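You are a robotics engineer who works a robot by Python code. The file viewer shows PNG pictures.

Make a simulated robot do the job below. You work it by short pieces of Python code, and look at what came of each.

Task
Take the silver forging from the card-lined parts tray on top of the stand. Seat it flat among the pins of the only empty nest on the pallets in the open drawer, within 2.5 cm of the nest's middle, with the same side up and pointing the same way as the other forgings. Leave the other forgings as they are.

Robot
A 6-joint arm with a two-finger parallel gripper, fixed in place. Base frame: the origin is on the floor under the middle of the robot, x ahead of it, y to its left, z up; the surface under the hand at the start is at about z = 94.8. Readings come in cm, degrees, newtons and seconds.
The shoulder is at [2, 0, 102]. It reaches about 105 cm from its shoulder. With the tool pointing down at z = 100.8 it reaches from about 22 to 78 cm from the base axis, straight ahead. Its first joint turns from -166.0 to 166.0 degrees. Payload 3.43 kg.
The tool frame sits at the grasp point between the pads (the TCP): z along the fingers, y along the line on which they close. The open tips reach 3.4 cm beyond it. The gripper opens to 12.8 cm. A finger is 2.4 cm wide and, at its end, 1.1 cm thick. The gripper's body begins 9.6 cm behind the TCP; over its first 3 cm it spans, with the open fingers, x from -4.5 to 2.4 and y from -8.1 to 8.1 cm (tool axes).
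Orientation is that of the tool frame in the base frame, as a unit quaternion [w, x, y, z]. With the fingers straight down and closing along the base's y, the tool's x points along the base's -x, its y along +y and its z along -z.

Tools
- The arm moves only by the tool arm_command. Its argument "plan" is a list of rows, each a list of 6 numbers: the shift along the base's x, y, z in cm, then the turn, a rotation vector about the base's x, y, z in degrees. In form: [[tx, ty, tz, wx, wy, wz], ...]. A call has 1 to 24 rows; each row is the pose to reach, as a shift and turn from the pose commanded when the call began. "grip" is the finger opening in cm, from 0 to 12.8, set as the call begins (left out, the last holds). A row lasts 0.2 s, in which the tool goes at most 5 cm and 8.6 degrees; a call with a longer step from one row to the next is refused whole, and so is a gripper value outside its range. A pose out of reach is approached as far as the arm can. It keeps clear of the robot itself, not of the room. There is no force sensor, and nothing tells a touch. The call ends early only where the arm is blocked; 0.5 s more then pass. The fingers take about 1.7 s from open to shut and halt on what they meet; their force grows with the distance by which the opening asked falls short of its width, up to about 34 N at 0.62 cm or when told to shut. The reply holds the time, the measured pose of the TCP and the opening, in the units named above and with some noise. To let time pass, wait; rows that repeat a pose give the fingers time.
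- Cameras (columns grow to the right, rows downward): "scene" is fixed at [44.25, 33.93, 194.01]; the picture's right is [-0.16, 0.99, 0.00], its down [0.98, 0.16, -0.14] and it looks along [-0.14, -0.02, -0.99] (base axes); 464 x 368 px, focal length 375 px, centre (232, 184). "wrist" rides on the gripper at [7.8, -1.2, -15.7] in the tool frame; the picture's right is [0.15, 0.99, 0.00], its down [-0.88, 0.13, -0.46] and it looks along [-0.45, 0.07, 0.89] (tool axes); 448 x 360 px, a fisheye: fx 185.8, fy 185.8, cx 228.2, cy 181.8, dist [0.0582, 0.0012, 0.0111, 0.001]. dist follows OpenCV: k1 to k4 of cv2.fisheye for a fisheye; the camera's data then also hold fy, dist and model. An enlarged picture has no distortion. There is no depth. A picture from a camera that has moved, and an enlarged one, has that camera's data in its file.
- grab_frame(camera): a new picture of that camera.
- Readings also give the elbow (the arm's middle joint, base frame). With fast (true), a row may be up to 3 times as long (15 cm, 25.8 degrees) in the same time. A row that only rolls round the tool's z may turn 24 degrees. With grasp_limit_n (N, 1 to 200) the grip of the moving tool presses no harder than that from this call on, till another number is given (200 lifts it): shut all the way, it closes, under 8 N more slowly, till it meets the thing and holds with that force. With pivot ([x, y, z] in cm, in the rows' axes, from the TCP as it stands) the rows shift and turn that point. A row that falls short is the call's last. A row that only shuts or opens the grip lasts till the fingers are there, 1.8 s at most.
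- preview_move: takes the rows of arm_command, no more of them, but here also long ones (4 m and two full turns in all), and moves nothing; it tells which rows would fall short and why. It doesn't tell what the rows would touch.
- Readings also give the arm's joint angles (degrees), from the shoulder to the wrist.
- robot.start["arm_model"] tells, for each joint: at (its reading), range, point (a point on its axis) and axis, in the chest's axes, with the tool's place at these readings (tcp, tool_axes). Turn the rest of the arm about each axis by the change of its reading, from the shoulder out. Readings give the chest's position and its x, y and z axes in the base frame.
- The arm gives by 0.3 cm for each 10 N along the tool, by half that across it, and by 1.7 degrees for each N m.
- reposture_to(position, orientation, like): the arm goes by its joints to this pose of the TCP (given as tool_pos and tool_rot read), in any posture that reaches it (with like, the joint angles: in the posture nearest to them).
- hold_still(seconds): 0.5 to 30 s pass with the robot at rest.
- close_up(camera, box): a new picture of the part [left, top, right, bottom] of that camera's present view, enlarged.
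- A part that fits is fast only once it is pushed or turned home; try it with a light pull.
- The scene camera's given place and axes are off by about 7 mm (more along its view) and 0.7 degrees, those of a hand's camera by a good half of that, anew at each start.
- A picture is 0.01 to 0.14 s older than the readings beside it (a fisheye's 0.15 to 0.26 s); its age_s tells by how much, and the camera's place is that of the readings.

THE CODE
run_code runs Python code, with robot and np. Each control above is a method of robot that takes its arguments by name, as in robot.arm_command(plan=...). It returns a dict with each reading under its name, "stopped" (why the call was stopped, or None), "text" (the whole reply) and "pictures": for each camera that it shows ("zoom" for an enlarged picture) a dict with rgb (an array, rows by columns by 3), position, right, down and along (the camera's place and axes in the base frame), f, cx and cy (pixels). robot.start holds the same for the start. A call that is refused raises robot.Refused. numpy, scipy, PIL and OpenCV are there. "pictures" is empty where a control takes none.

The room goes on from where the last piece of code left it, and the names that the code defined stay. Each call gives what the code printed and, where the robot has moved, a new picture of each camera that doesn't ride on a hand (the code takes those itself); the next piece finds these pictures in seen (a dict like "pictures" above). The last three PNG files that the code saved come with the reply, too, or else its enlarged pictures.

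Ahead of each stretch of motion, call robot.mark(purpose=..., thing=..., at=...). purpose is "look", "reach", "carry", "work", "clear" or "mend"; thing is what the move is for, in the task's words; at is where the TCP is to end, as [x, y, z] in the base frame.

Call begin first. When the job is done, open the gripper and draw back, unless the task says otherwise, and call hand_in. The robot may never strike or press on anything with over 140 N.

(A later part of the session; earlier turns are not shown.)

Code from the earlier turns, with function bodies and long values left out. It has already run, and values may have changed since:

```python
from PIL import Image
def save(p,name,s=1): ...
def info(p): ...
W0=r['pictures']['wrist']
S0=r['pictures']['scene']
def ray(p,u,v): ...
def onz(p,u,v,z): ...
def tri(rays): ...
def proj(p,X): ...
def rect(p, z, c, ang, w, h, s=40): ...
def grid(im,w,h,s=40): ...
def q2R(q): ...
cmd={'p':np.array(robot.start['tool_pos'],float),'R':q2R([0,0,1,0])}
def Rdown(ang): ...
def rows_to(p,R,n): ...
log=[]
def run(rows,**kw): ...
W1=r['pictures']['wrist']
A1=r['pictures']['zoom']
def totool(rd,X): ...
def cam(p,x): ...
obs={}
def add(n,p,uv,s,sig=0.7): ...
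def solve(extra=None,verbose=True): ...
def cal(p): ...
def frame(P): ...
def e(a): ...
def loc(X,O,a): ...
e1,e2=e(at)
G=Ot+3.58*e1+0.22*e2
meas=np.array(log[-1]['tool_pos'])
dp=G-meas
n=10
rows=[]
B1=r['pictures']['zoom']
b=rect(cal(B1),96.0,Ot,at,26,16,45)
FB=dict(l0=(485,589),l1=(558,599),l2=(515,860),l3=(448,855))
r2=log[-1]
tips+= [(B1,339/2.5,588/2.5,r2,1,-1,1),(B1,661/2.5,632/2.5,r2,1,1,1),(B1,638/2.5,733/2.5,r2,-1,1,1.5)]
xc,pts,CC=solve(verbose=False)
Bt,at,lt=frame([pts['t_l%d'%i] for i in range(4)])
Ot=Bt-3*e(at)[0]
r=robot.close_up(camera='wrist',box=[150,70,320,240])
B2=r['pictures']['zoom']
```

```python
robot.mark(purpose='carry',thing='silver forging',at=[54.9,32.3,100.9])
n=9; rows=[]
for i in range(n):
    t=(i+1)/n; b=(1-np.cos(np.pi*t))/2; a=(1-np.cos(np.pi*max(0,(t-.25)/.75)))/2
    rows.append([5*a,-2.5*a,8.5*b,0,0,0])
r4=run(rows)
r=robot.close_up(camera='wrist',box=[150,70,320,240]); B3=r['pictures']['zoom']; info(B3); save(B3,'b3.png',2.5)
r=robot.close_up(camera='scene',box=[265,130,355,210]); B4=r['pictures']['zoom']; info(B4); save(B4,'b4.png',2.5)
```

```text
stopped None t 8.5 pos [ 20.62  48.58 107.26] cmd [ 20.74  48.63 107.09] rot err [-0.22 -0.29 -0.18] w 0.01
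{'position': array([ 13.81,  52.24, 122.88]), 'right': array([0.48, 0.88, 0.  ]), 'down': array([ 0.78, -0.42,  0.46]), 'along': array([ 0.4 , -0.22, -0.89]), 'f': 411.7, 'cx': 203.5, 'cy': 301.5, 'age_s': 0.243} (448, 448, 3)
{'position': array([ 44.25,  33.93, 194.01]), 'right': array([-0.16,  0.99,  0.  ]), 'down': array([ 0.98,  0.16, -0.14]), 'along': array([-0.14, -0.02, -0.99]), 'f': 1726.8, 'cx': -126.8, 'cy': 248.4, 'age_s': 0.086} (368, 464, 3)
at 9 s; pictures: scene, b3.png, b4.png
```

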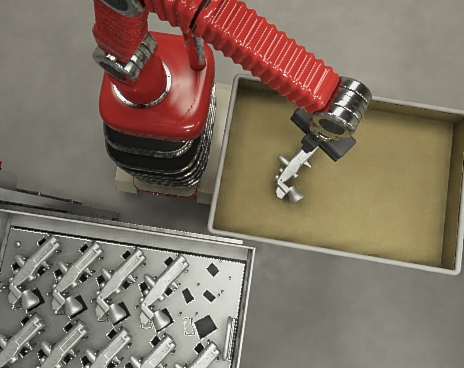

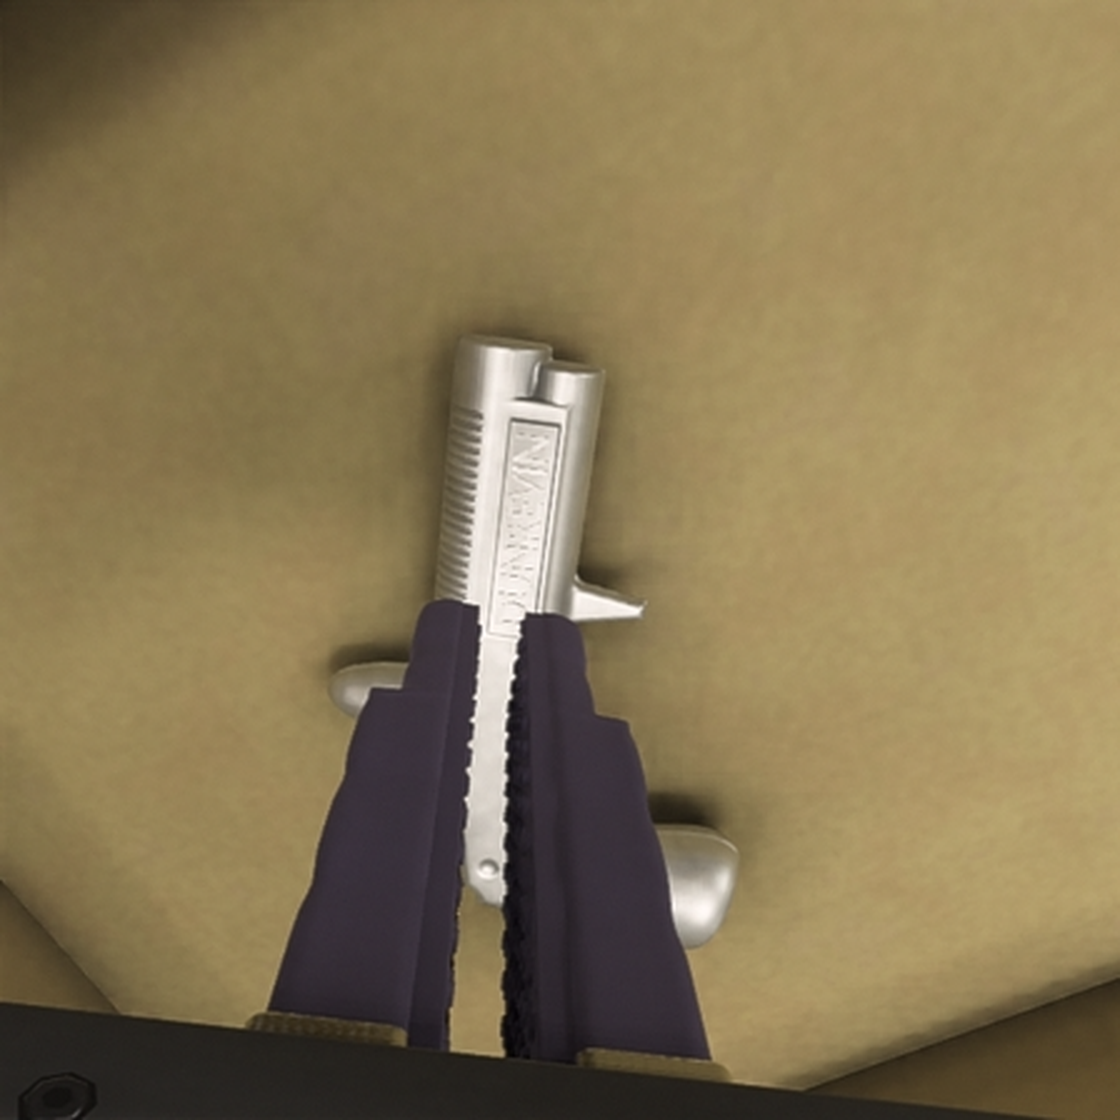

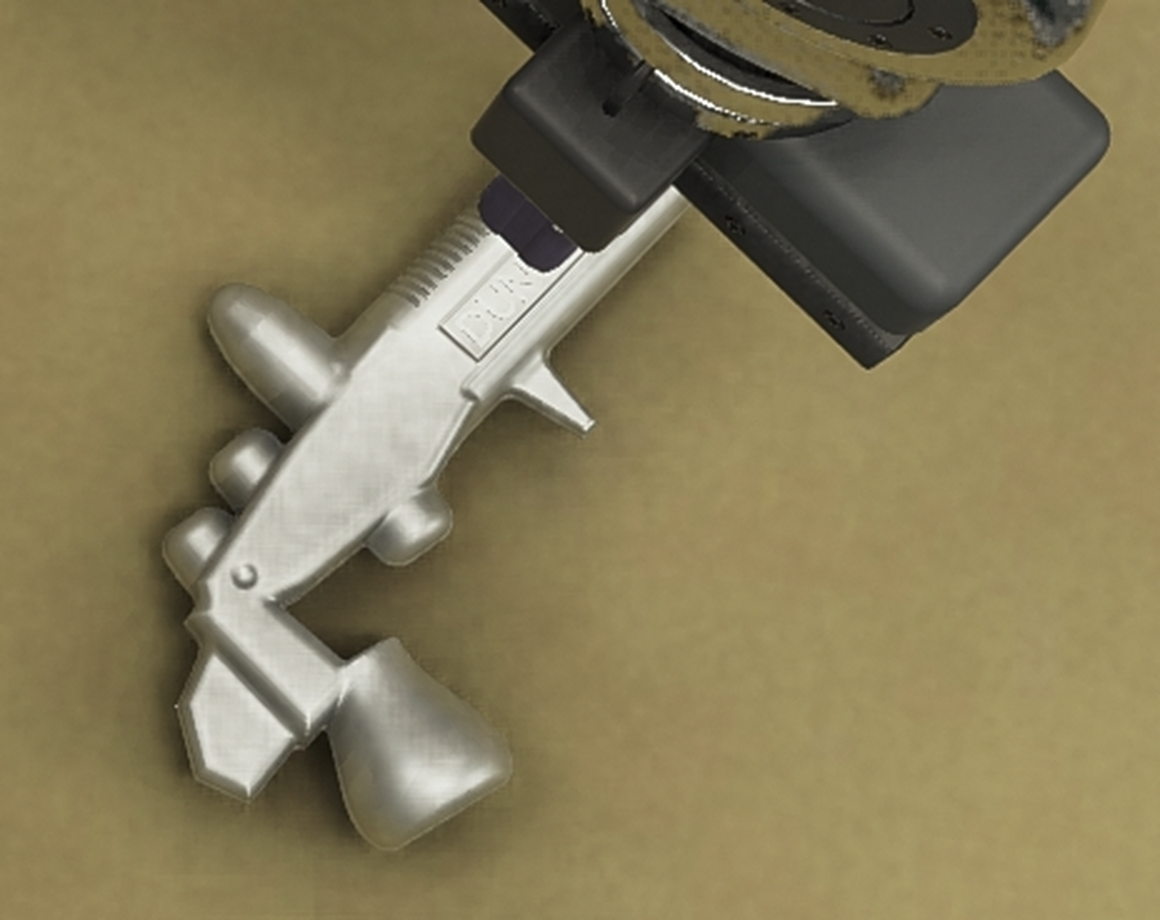

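```python
model={k:loc(pts['t_'+k],Ot,at) for k in ['l0','l1','l2','l3','dim','trig','foot']}
print(model)
def fit2d(items,ztop):
    # items: (pic,u,v,name)
    P=np.array([onz(cal(p),u,v,ztop+model[k][2])[:2] for p,u,v,k in items]); M=np.array([model[k][:2] for *_,k in items])
    Pc,Mc=P-P.mean(0),M-M.mean(0); a=np.arctan2((Mc[:,0]*Pc[:,1]-Mc[:,1]*Pc[:,0]).sum(),(Mc*Pc).sum())
    R=np.array([[np.cos(a),-np.sin(a)],[np.sin(a),np.cos(a)]]); O=P.mean(0)-R@M.mean(0)
    return np.r_[O,ztop],np.degrees(a),np.round(np.linalg.norm(P-M@R.T-O,axis=1),2)
print(fit2d([(B3,u/2.5,v/2.5,k) for k,(u,v) in dict(l0=(511,419),l1=(561,424),dim=(488,868),l3=(490,635),trig=(643,608)).items()],97.06))
print(fit2d([(B4,u/2.5,v/2.5,k) for k,(u,v) in dict(l2=(479,361),l3=(440,327),dim=(244,576),trig=(590,428),foot=(248,798)).items()],97.06))
O2,a2,_=fit2d([(B3,u/2.5,v/2.5,k) for k,(u,v) in dict(l0=(511,419),l1=(561,424),dim=(488,868),l3=(490,635),trig=(643,608)).items()],97.06)
# silhouette from first close wrist view + scene view, mid plane
a=rect(cal(A1),95.95,Ot-2.5*e(at)[0],at,14,14,70); b=rect(cal(B4),95.95,O2-2.5*e(a2)[0],a2,14,14,70)
Image.fromarray(np.hstack([grid(a,14,14,70),grid(b,14,14,70)])).save('r.png')
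```

```text
{'l0': array([ 5.71,  0.6 , -0.03]), 'l1': array([ 5.72, -0.6 , -0.01]), 'l2': array([ 0.3 , -0.6 ,  0.01]), 'l3': array([0.26, 0.6 , 0.02]), 'dim': array([-6.96, -0.25, -0.01]), 'trig': array([ 1.16, -3.5 , -0.69]), 'foot': array([-10.44,  -3.74,  -0.51])}
(array([22.88, 47.76, 97.06]), np.float64(144.70623514167102), array([0.03, 0.05, 0.12, 0.09, 0.06]))
(array([22.49, 48.07, 97.06]), np.float64(143.85294352076872), array([0.02, 0.05, 0.03, 0.04, 0.02]))
at 9 s; pictures: r.png
```

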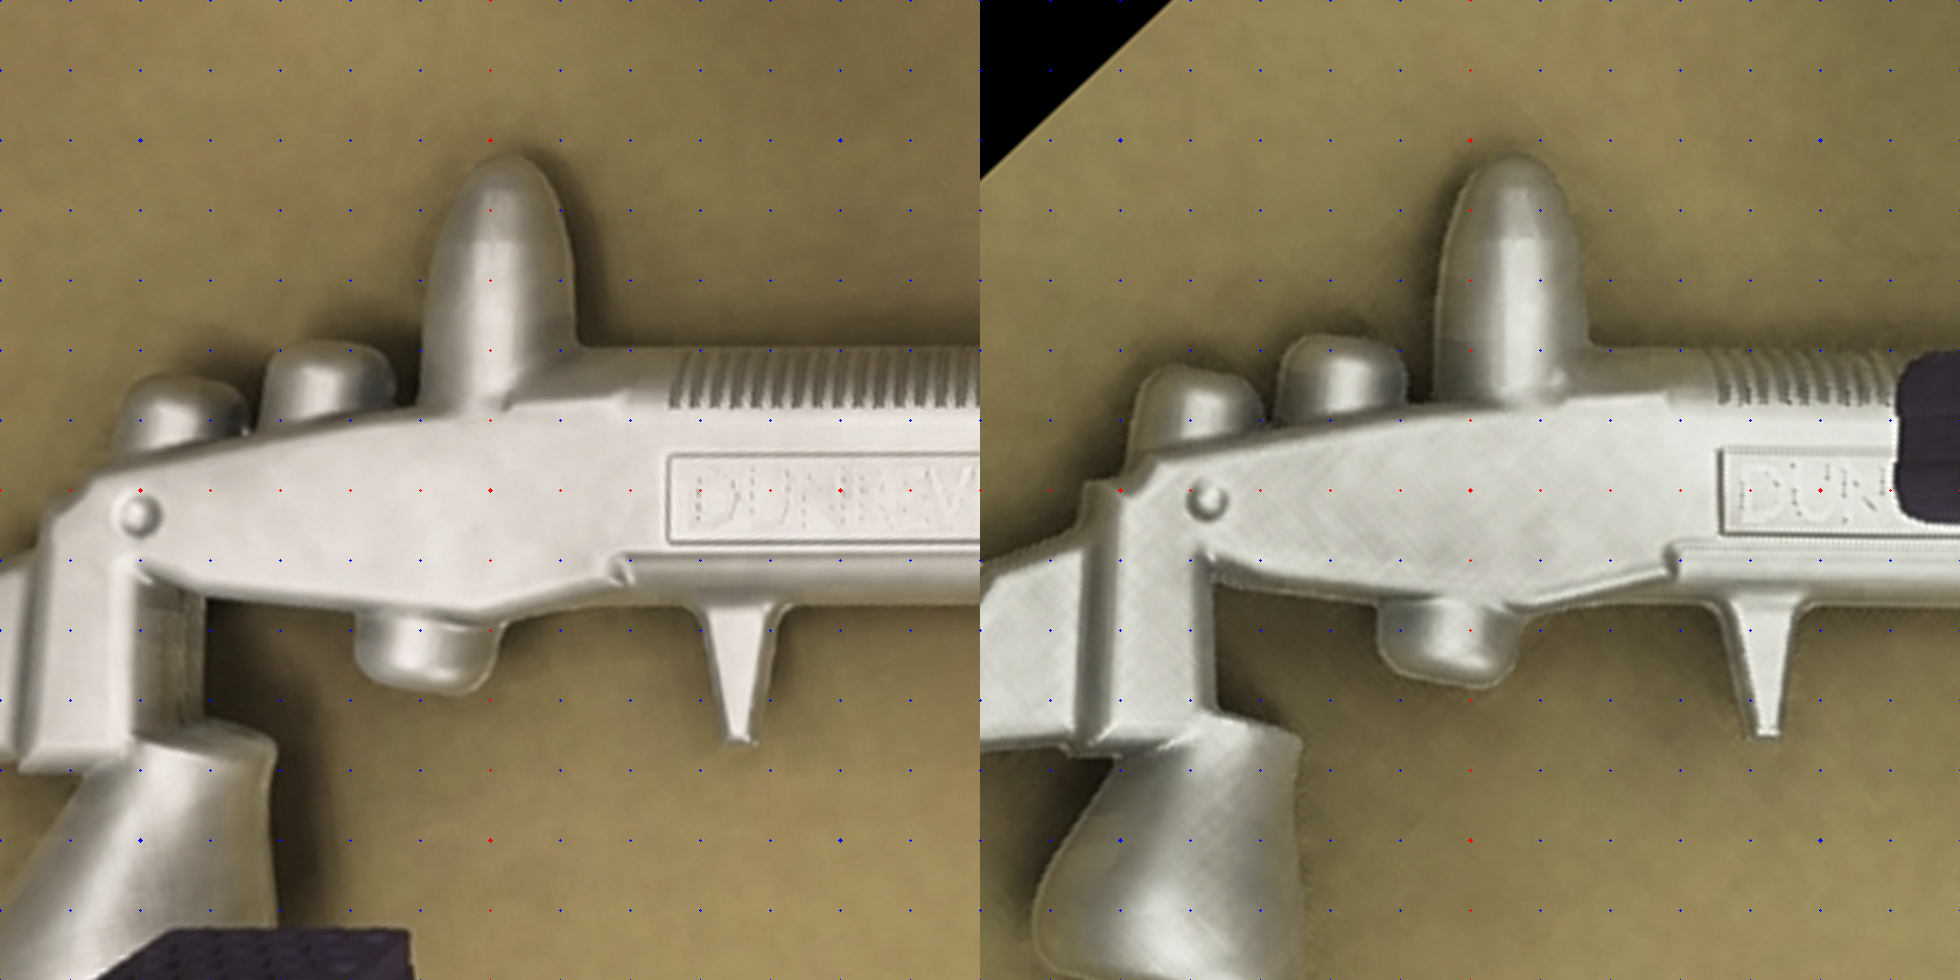

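```python
b3=dict(l0=(511,419),l1=(561,424),dim=(488,868),l3=(490,635),trig=(643,608)); b4=dict(l2=(479,361),l3=(440,327),dim=(244,576),trig=(590,428),foot=(248,798))
for k in ['l3','dim','trig']: print(k,tri([ray(cal(B3),*np.array(b3[k])/2.5),ray(cal(B4),*np.array(b4[k])/2.5)]))
for k in b3: print(k,loc(onz(cal(B3),*np.array(b3[k])/2.5,97.06+model[k][2]),O2,a2)-model[k])
r=robot.grab_frame(camera='wrist'); W3=r['pictures']['wrist']; info(W3); save(W3,'w3.png',2); print(r.keys())
a=rect(cal(W1),94.8,(22,48),0,50,50,20); b=rect(cal(W3),94.8,(22,48),0,50,50,20)
Image.fromarray(np.hstack([grid(a,50,50,20),grid(b,50,50,20)])).save('r.png')
r=robot.close_up(camera='wrist',box=[190,115,270,195]); B5=r['pictures']['zoom']; info(B5); save(B5,'b5.png',2.5)
```

```text
l3 (array([22.12, 47.65, 97.89]), [0.01, 0.01])
dim (array([28.37, 44.07, 97.74]), [0.01, 0.01])
trig (array([23.7 , 51.38, 96.97]), [0.06, 0.06])
l0 [0.03 0.01 0.  ]
l1 [0.05 0.   0.  ]
dim [-0.11  0.04  0.  ]
l3 [-0.02 -0.08  0.  ]
trig [0.05 0.03 0.  ]
{'position': array([ 13.81,  52.24, 122.88]), 'right': array([0.48, 0.88, 0.  ]), 'down': array([ 0.78, -0.42,  0.46]), 'along': array([ 0.4 , -0.22, -0.89]), 'f': 185.8, 'cx': 228.2, 'cy': 181.8, 'fy': 185.8, 'dist': array([0.06, 0.  , 0.01, 0.  ]), 'model': 'fisheye', 'age_s': 0.243} (360, 448, 3)
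dict_keys(['stopped', 'text', 'taken', 'pictures'])
{'position': array([ 13.81,  52.24, 122.88]), 'right': array([0.48, 0.88, 0.  ]), 'down': array([ 0.78, -0.42,  0.46]), 'along': array([ 0.4 , -0.22, -0.89]), 'f': 990.0, 'cx': 213.4, 'cy': 375.5, 'age_s': 0.243} (448, 448, 3)
at 9 s; pictures: w3.png, r.png, b5.png
```

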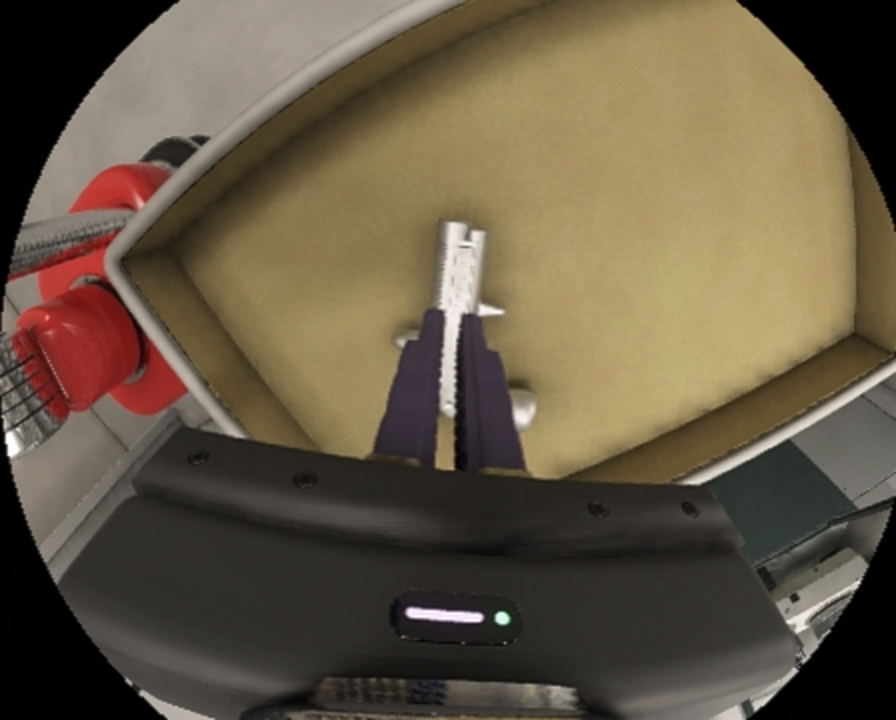

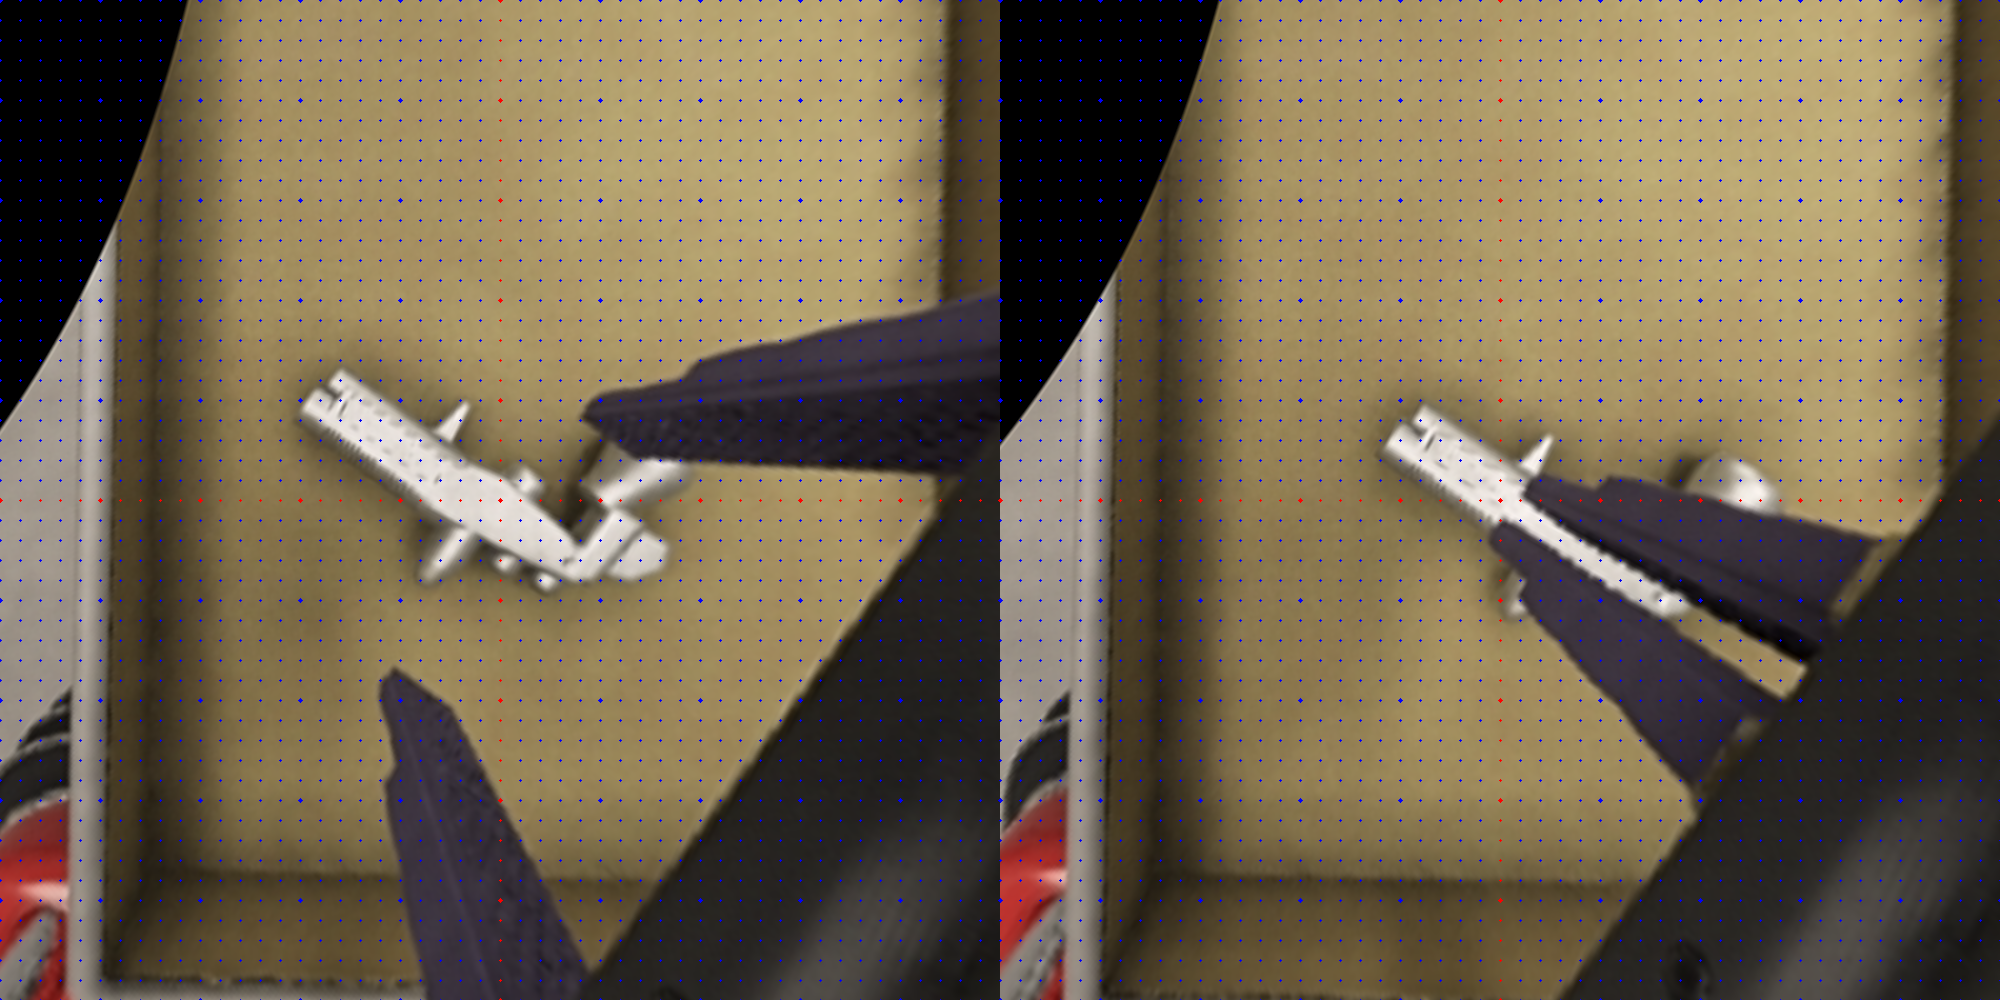

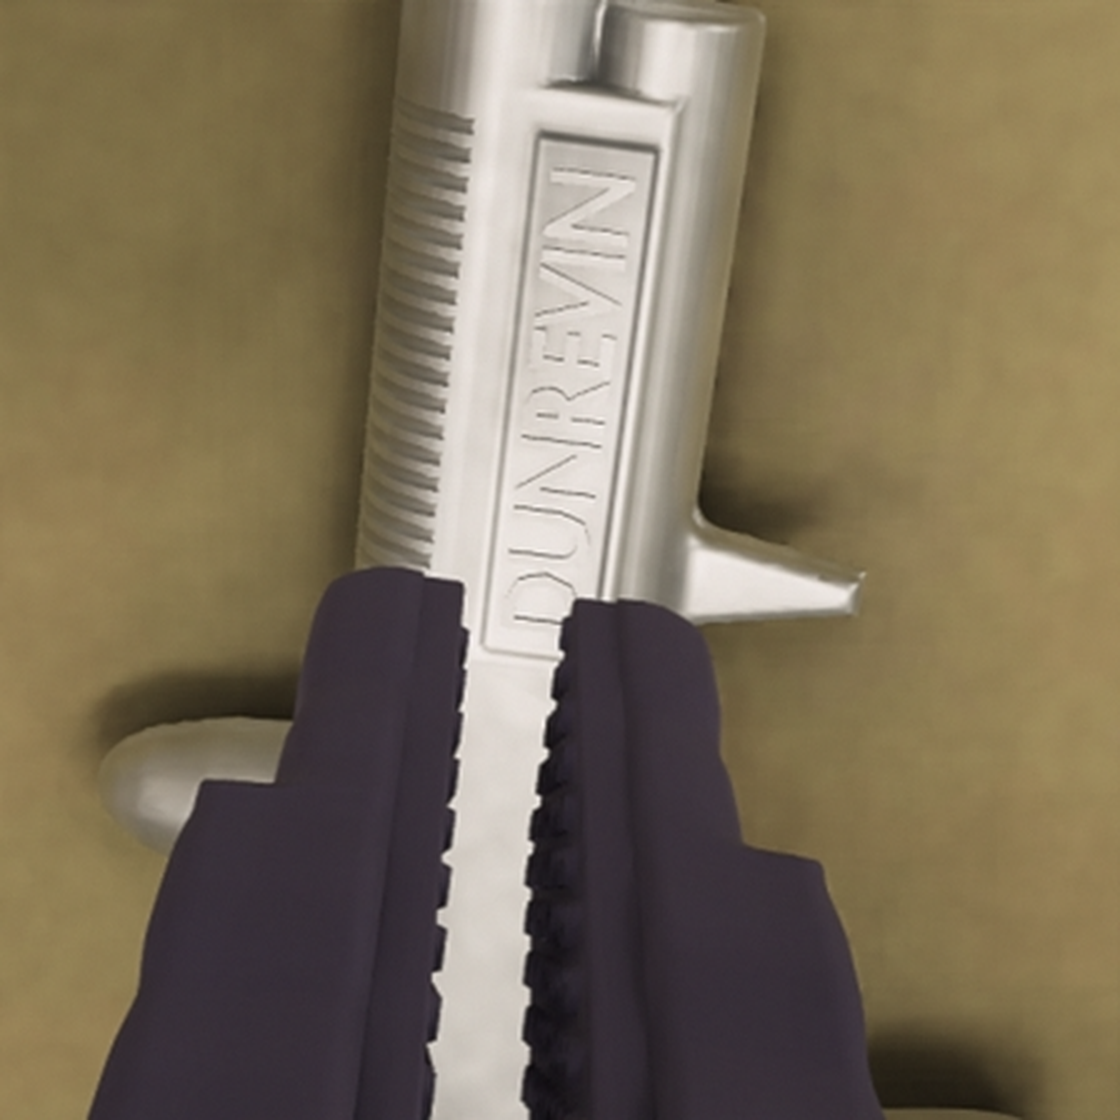

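```python
import time
time.sleep(0.6)
r=robot.close_up(camera='wrist',box=[150,70,320,240]); B6=r['pictures']['zoom']; info(B6); save(B6,'b6.png',2.5); print({k:v for k,v in r.items() if k!='pictures'})
```

```text
{'position': array([ 13.81,  52.24, 122.88]), 'right': array([0.48, 0.88, 0.  ]), 'down': array([ 0.78, -0.42,  0.46]), 'along': array([ 0.4 , -0.22, -0.89]), 'f': 411.7, 'cx': 203.5, 'cy': 301.5, 'age_s': 0.243} (448, 448, 3)
{'stopped': None, 'text': '2.22 times; it has an f, cx and cy of its own', '2.22 times; it has an f, cx and cy of its own': ''}
at 9 s; pictures: b6.png
```

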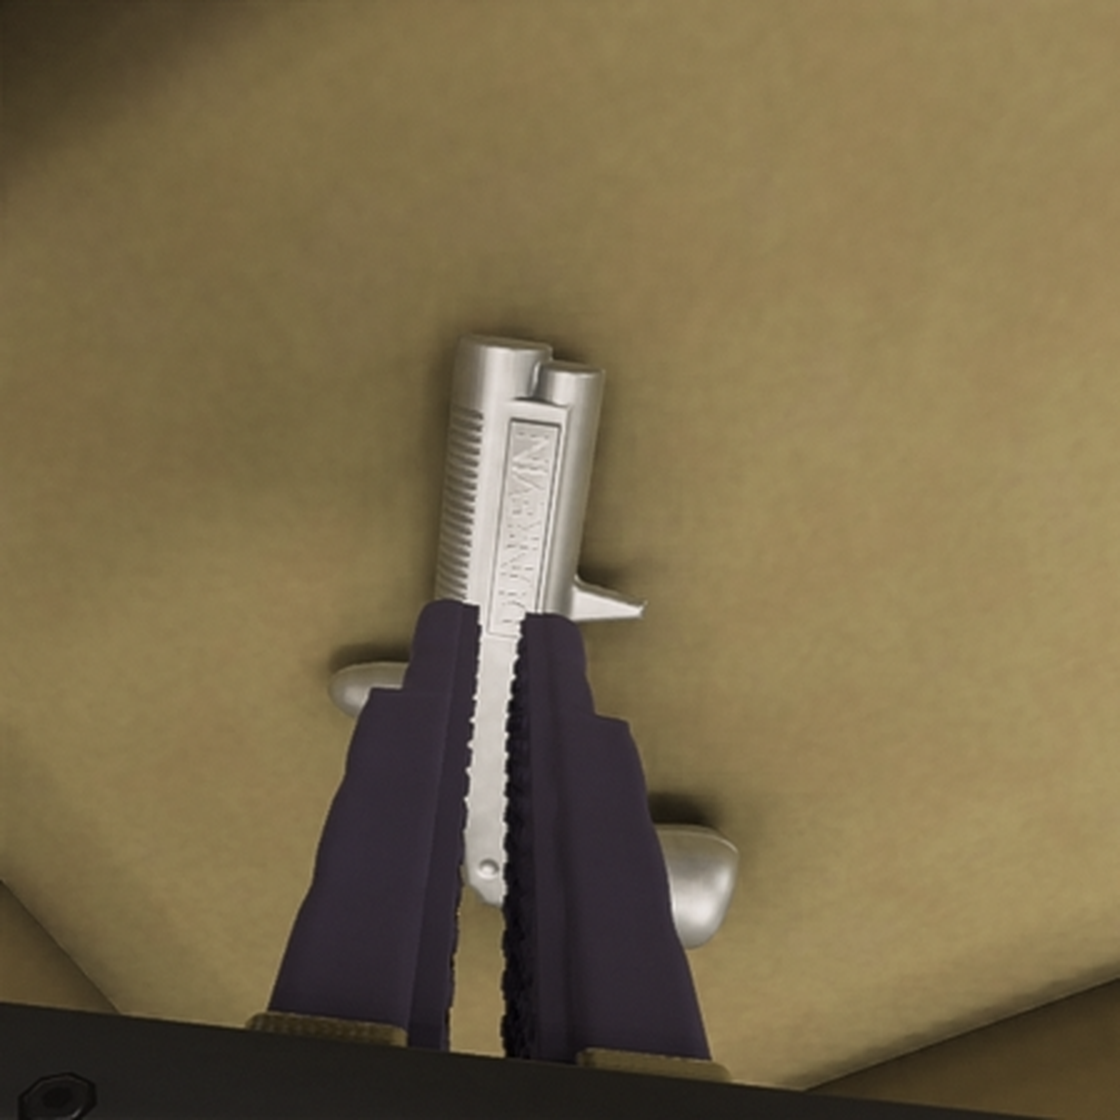

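```python
# drop the stale view from the fit
for k in FB: obs['t_'+k]=[o for o in obs['t_'+k] if o[0] is not B1]
xc,pts,CC=solve(verbose=False); print(xc[:15])
Bt,at,lt=frame([pts['t_l%d'%i] for i in range(4)]); Ot=Bt-3*e(at)[0]; print(Bt,at,lt)
model={k:loc(pts['t_'+k],Ot,at) for k in ['l0','l1','l2','l3','dim','trig','foot']}
O2,a2,res=fit2d([(B4,u/2.5,v/2.5,k) for k,(u,v) in b4.items()],Bt[2]); print(O2,a2,res)
e1,e2=e(a2); G=O2-2.88*e1+0.97*e2; G[2]=98.35; print(G)
def mj(t): t=min(1,max(0,t)); return t**3*(10-15*t+6*t*t)
tgt=G.copy(); tgt[2]=101.8
dp=tgt-cmd['p']; dw=(Rdown(a2-9)*cmd['R'].inv()).as_rotvec(degrees=True); n=10
rows=[list(np.r_[dp[:2]*mj((i+1)/n/0.85),dp[2]*mj((i+1)/n/0.95),dw*mj((i+1)/n/0.85)]) for i in range(n)]
robot.mark(purpose='mend',thing='silver forging',at=[float(v) for v in G])
r5=run(rows,grip=9.2)
r=robot.close_up(camera='wrist',box=[140,50,330,240]); C1=r['pictures']['zoom']; info(C1); save(C1,'c1.png',2.5)
b=rect(cal(C1),95.95,O2,a2,26,16,45); Image.fromarray(grid(b,26,16,45)).save('r.png')
```

```text
[ 0.34 -0.08  0.34 -0.17  0.01  0.21 -0.42  0.19  1.1  -0.34  0.32  0.73
 -0.02  0.11 -0.05]
[16.3  51.05 97.12] 143.43865403782 5.432041546639249
[22.51 48.1  97.12] 143.77534917094806 [0.03 0.03 0.03 0.04 0.02]
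[24.26 45.62 98.35]
stopped None t 10.6 pos [ 24.22  45.63 101.95] cmd [ 24.26  45.62 101.8 ] rot err [-0.17  0.19  0.05] w 9.2
{'position': array([ 17.89,  50.28, 117.56]), 'right': array([ 0.6,  0.8, -0. ]), 'down': array([ 0.72, -0.53,  0.45]), 'along': array([ 0.36, -0.27, -0.89]), 'f': 345.3, 'cx': 205.0, 'cy': 320.2, 'age_s': 0.242} (448, 448, 3)
at 11 s; pictures: scene, c1.png, r.png
```

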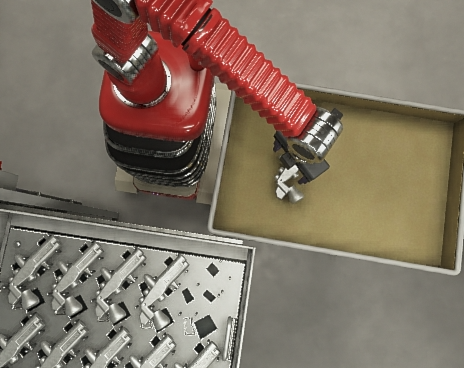

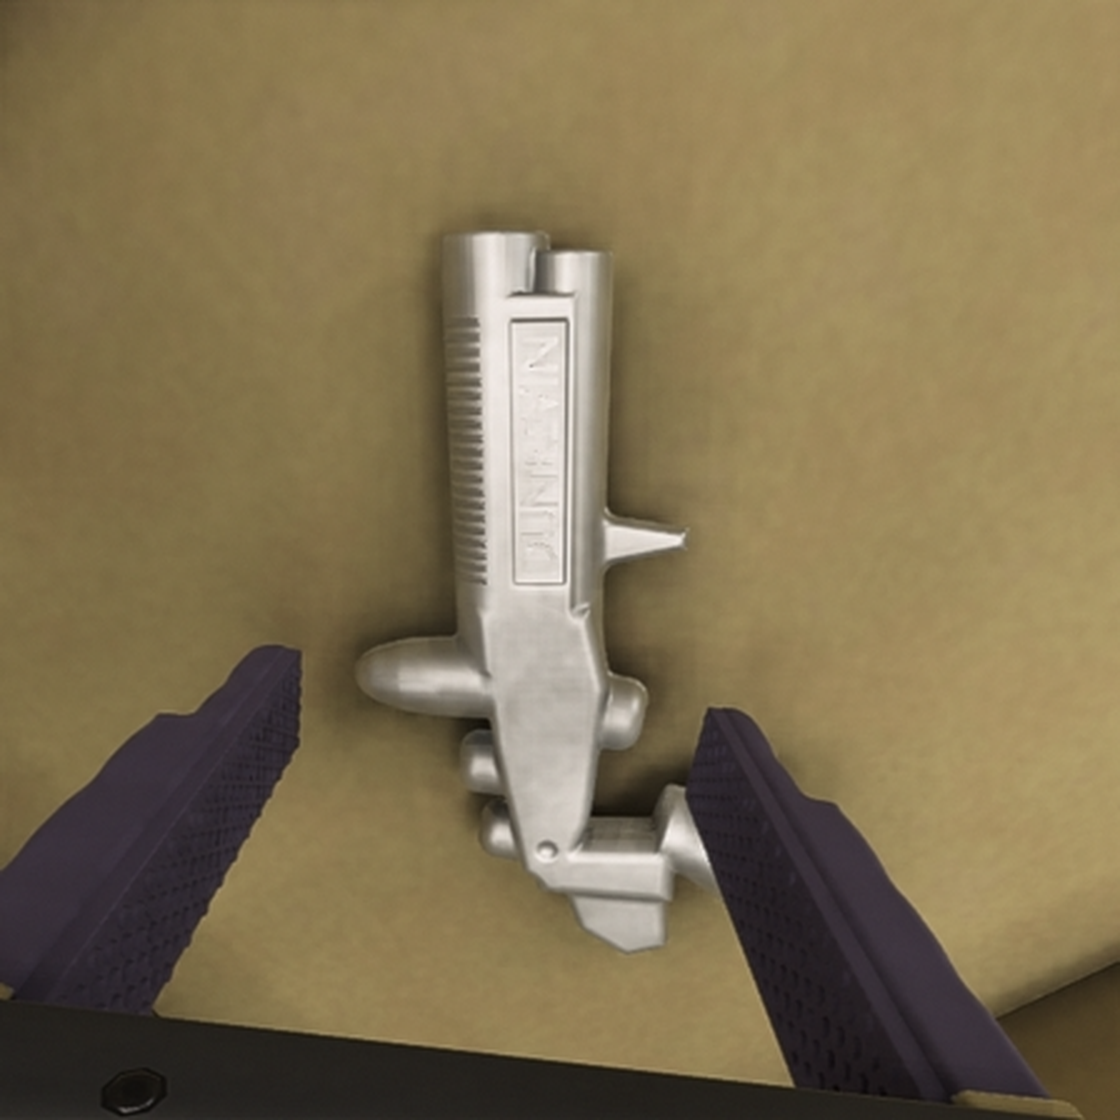

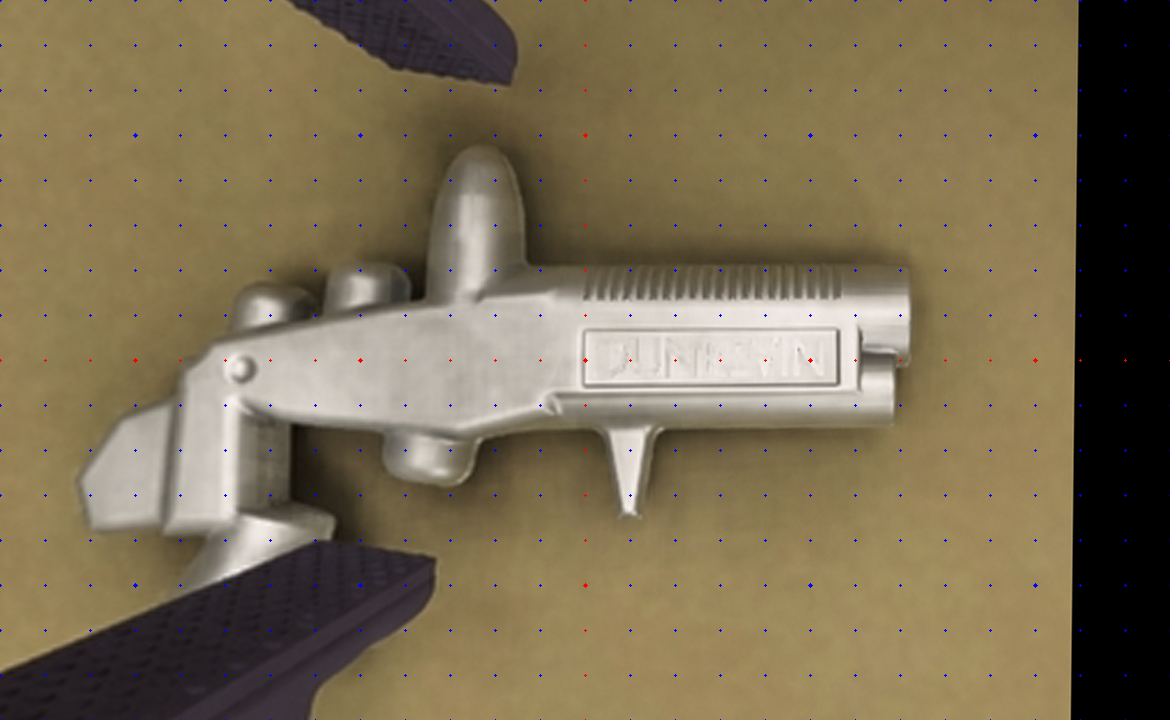

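```python
c1=dict(l0=(510,318),l1=(568,319),l2=(566,585),l3=(513,586),dim=(547,850),trig=(685,539))
O3,a3,res=fit2d([(C1,u/2.5,v/2.5,k) for k,(u,v) in c1.items()],Bt[2]); print(O3,a3,res)
for u,v in [(300,651),(298,740),(708,709),(686,790)]: print(loc(onz(cal(C1),u/2.5,v/2.5,r5['tool_pos'][2]-3.37),O3,a3))
print('tcp',loc(np.array(r5['tool_pos']),O3,a3))
e1,e2=e(a3); G=O3-2.85*e1+0.97*e2; G[2]=98.38
dp=G-np.array(r5['tool_pos']); print(dp); n=6
rows=[list(np.r_[dp[:2]*mj((i+1)/n/0.5),dp[2]*mj((i+1)/n/0.95),0,0,0]) for i in range(n)]
r6=run(rows)
r=robot.close_up(camera='wrist',box=[140,50,330,240]); C2=r['pictures']['zoom']; info(C2); save(C2,'c2.png',2.5)
b=rect(cal(C2),95.95,O3,a3,26,16,45); Image.fromarray(grid(b,26,16,45)).save('r.png')
```

```text
[22.51 47.99 97.12] 143.74799345443816 [0.01 0.05 0.05 0.   0.09 0.04]
[-0.79  5.35  1.46]
[-2.94  5.66  1.46]
[-2.26 -3.88  1.46]
[-4.34 -3.54  1.46]
tcp [-2.77  0.89  4.83]
[ 0.01 -0.11 -3.57]
stopped None t 12.1 pos [24.22 45.43 98.22] cmd [24.28 45.51 98.23] rot err [-0.17  0.19  0.05] w 9.2
{'position': array([ 17.83,  50.03, 113.93]), 'right': array([ 0.6,  0.8, -0. ]), 'down': array([ 0.71, -0.53,  0.46]), 'along': array([ 0.36, -0.27, -0.89]), 'f': 345.3, 'cx': 205.0, 'cy': 320.2, 'age_s': 0.241} (448, 448, 3)
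at 12 s; pictures: scene, c2.png, r.png
```

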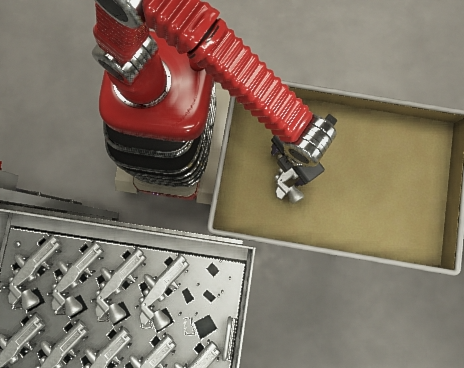

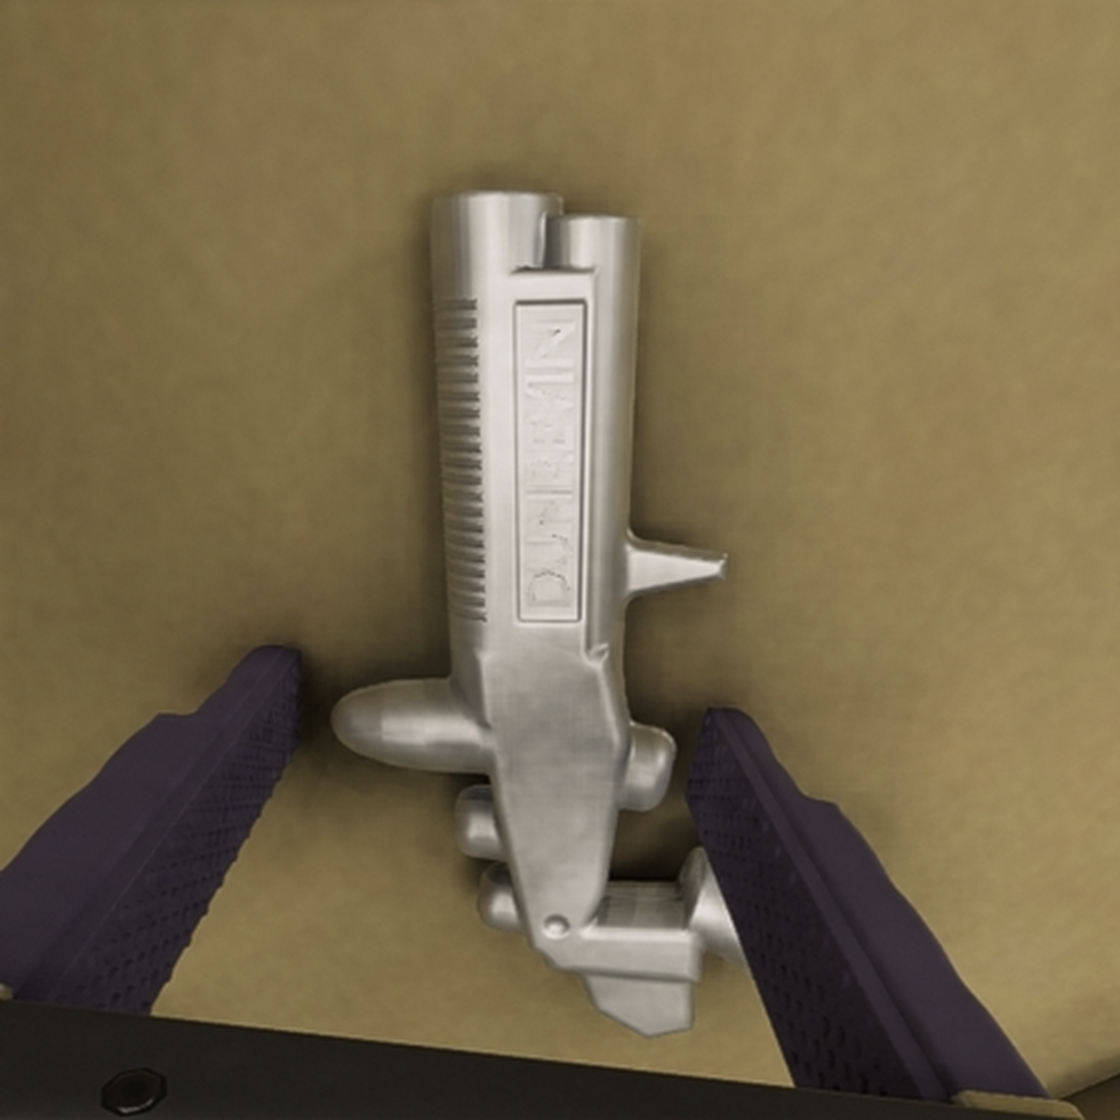

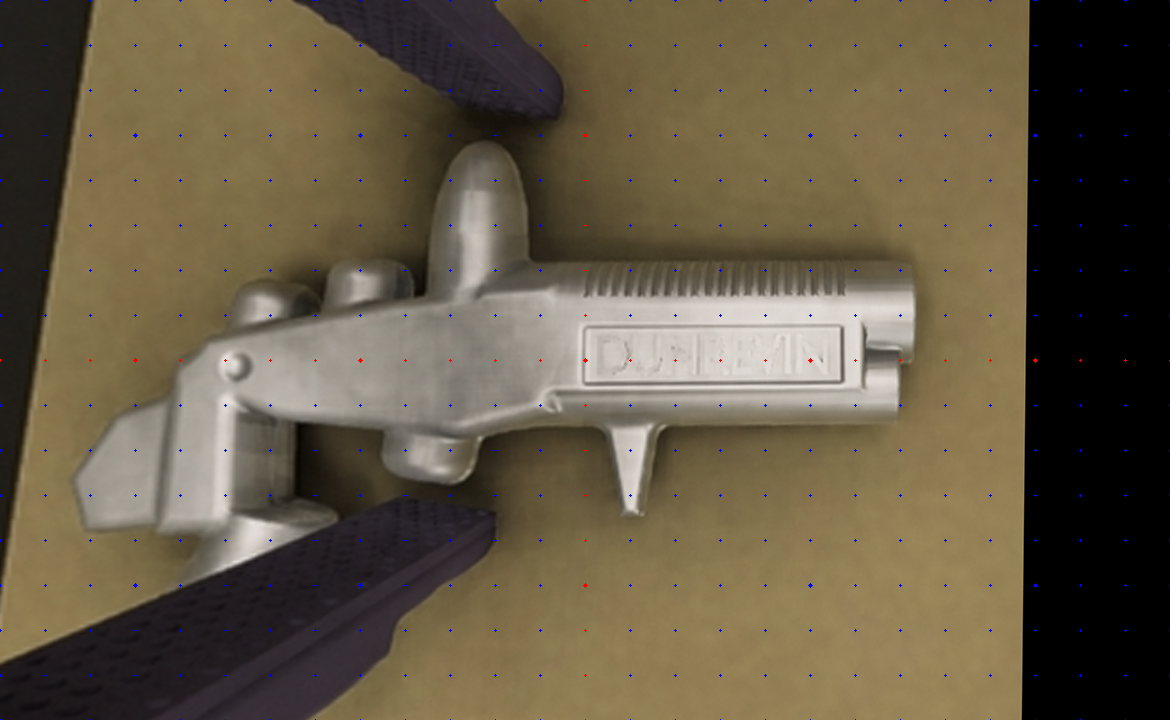

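```python
r7=run([[0,0,0,0,0,0]],grip=0)
r=robot.close_up(camera='wrist',box=[140,50,330,240]); C3=r['pictures']['zoom']; info(C3); save(C3,'c3.png',2.5)
b=rect(cal(C3),95.95,O3,a3,26,16,45); Image.fromarray(grid(b,26,16,45)).save('r.png')
```

```text
stopped None t 13.4 pos [24.24 45.43 98.27] cmd [24.28 45.51 98.23] rot err [-0.17  0.19  0.05] w 7.48
{'position': array([ 17.98,  50.15, 114.04]), 'right': array([ 0.6,  0.8, -0. ]), 'down': array([ 0.71, -0.53,  0.46]), 'along': array([ 0.36, -0.28, -0.89]), 'f': 345.3, 'cx': 205.0, 'cy': 320.2, 'age_s': 0.24} (448, 448, 3)
at 13 s; pictures: scene, c3.png, r.png
```

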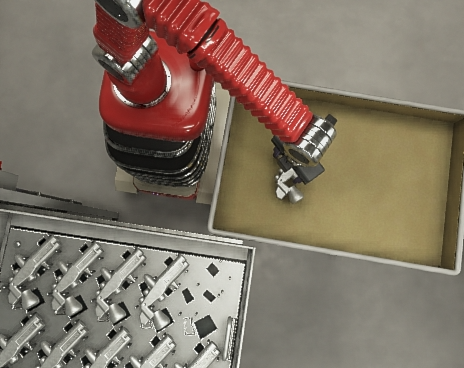

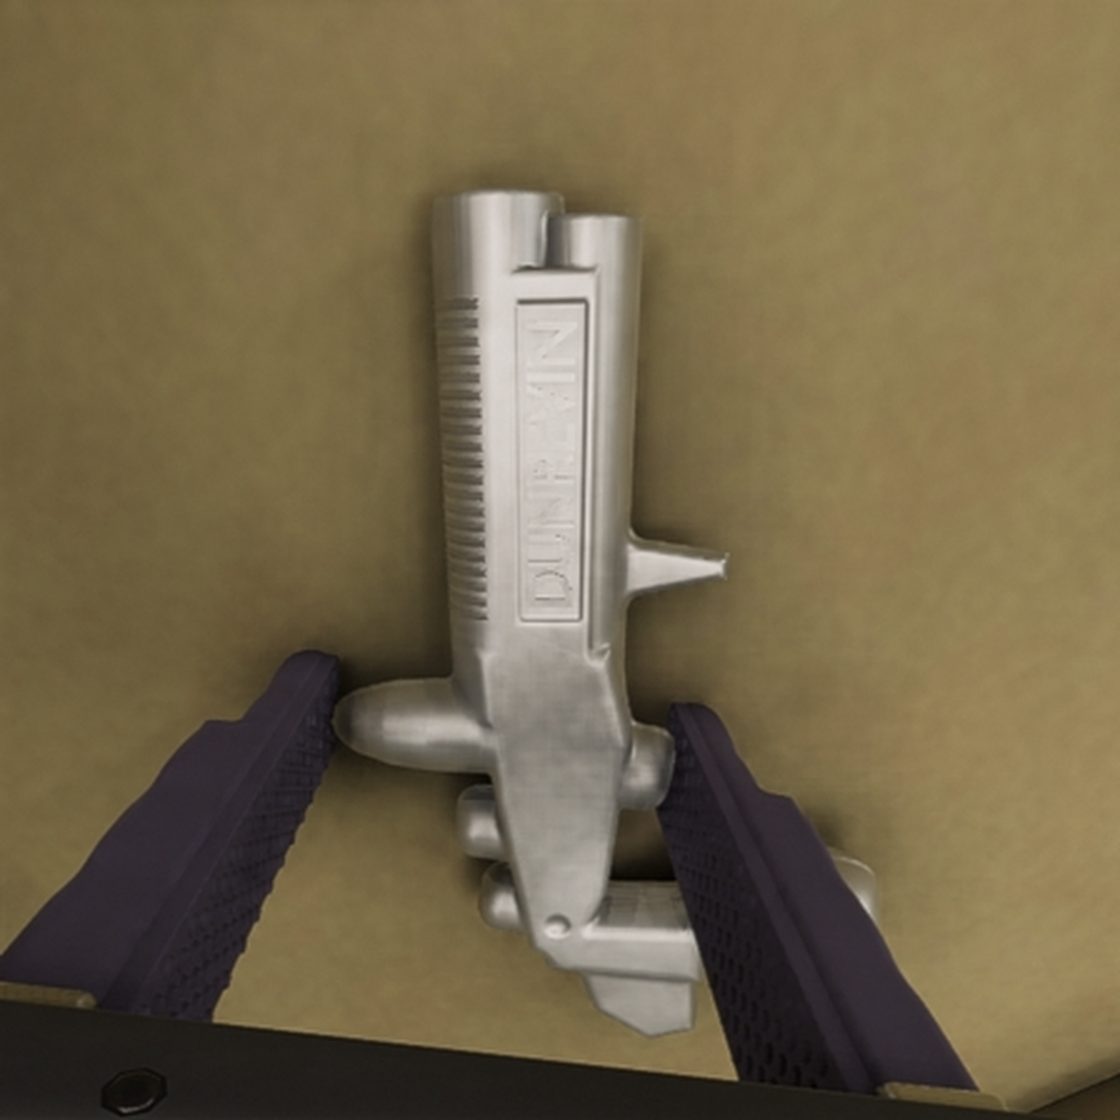

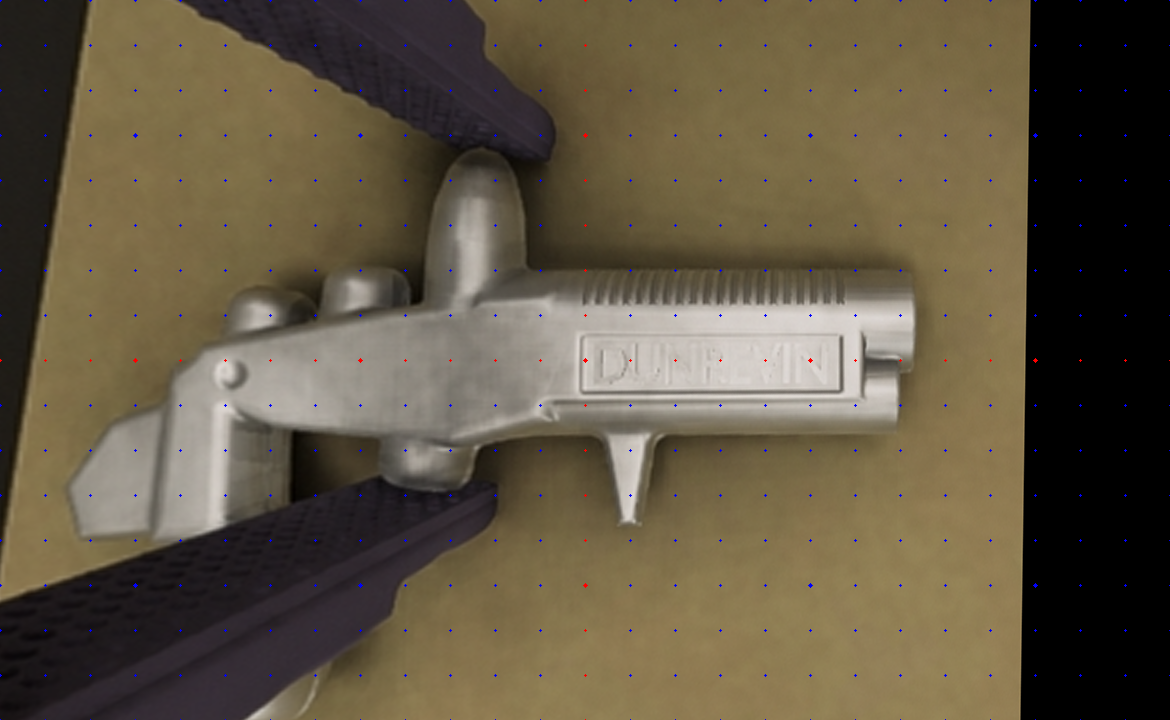

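```python
robot.mark(purpose='carry',thing='silver forging',at=[59.4,27.7,100.7])
n=6; r8=run([[0,0,2.5*mj((i+1)/n),0,0,0] for i in range(n)])
r=robot.close_up(camera='wrist',box=[140,50,330,240]); C4=r['pictures']['zoom']; info(C4); save(C4,'c4.png',2.5)
r=robot.close_up(camera='scene',box=[255,140,335,215]); C5=r['pictures']['zoom']; save(C5,'c5.png',2)
```

```text
stopped None t 15.0 pos [ 24.06  45.42 100.74] cmd [ 24.28  45.51 100.73] rot err [-0.33  0.39 -0.06] w 7.48
{'position': array([ 17.94,  50.04, 116.46]), 'right': array([ 0.6 ,  0.8 , -0.01]), 'down': array([ 0.71, -0.53,  0.45]), 'along': array([ 0.36, -0.28, -0.89]), 'f': 345.3, 'cx': 205.0, 'cy': 320.2, 'age_s': 0.256} (448, 448, 3)
at 15 s; pictures: scene, c4.png, c5.png
```

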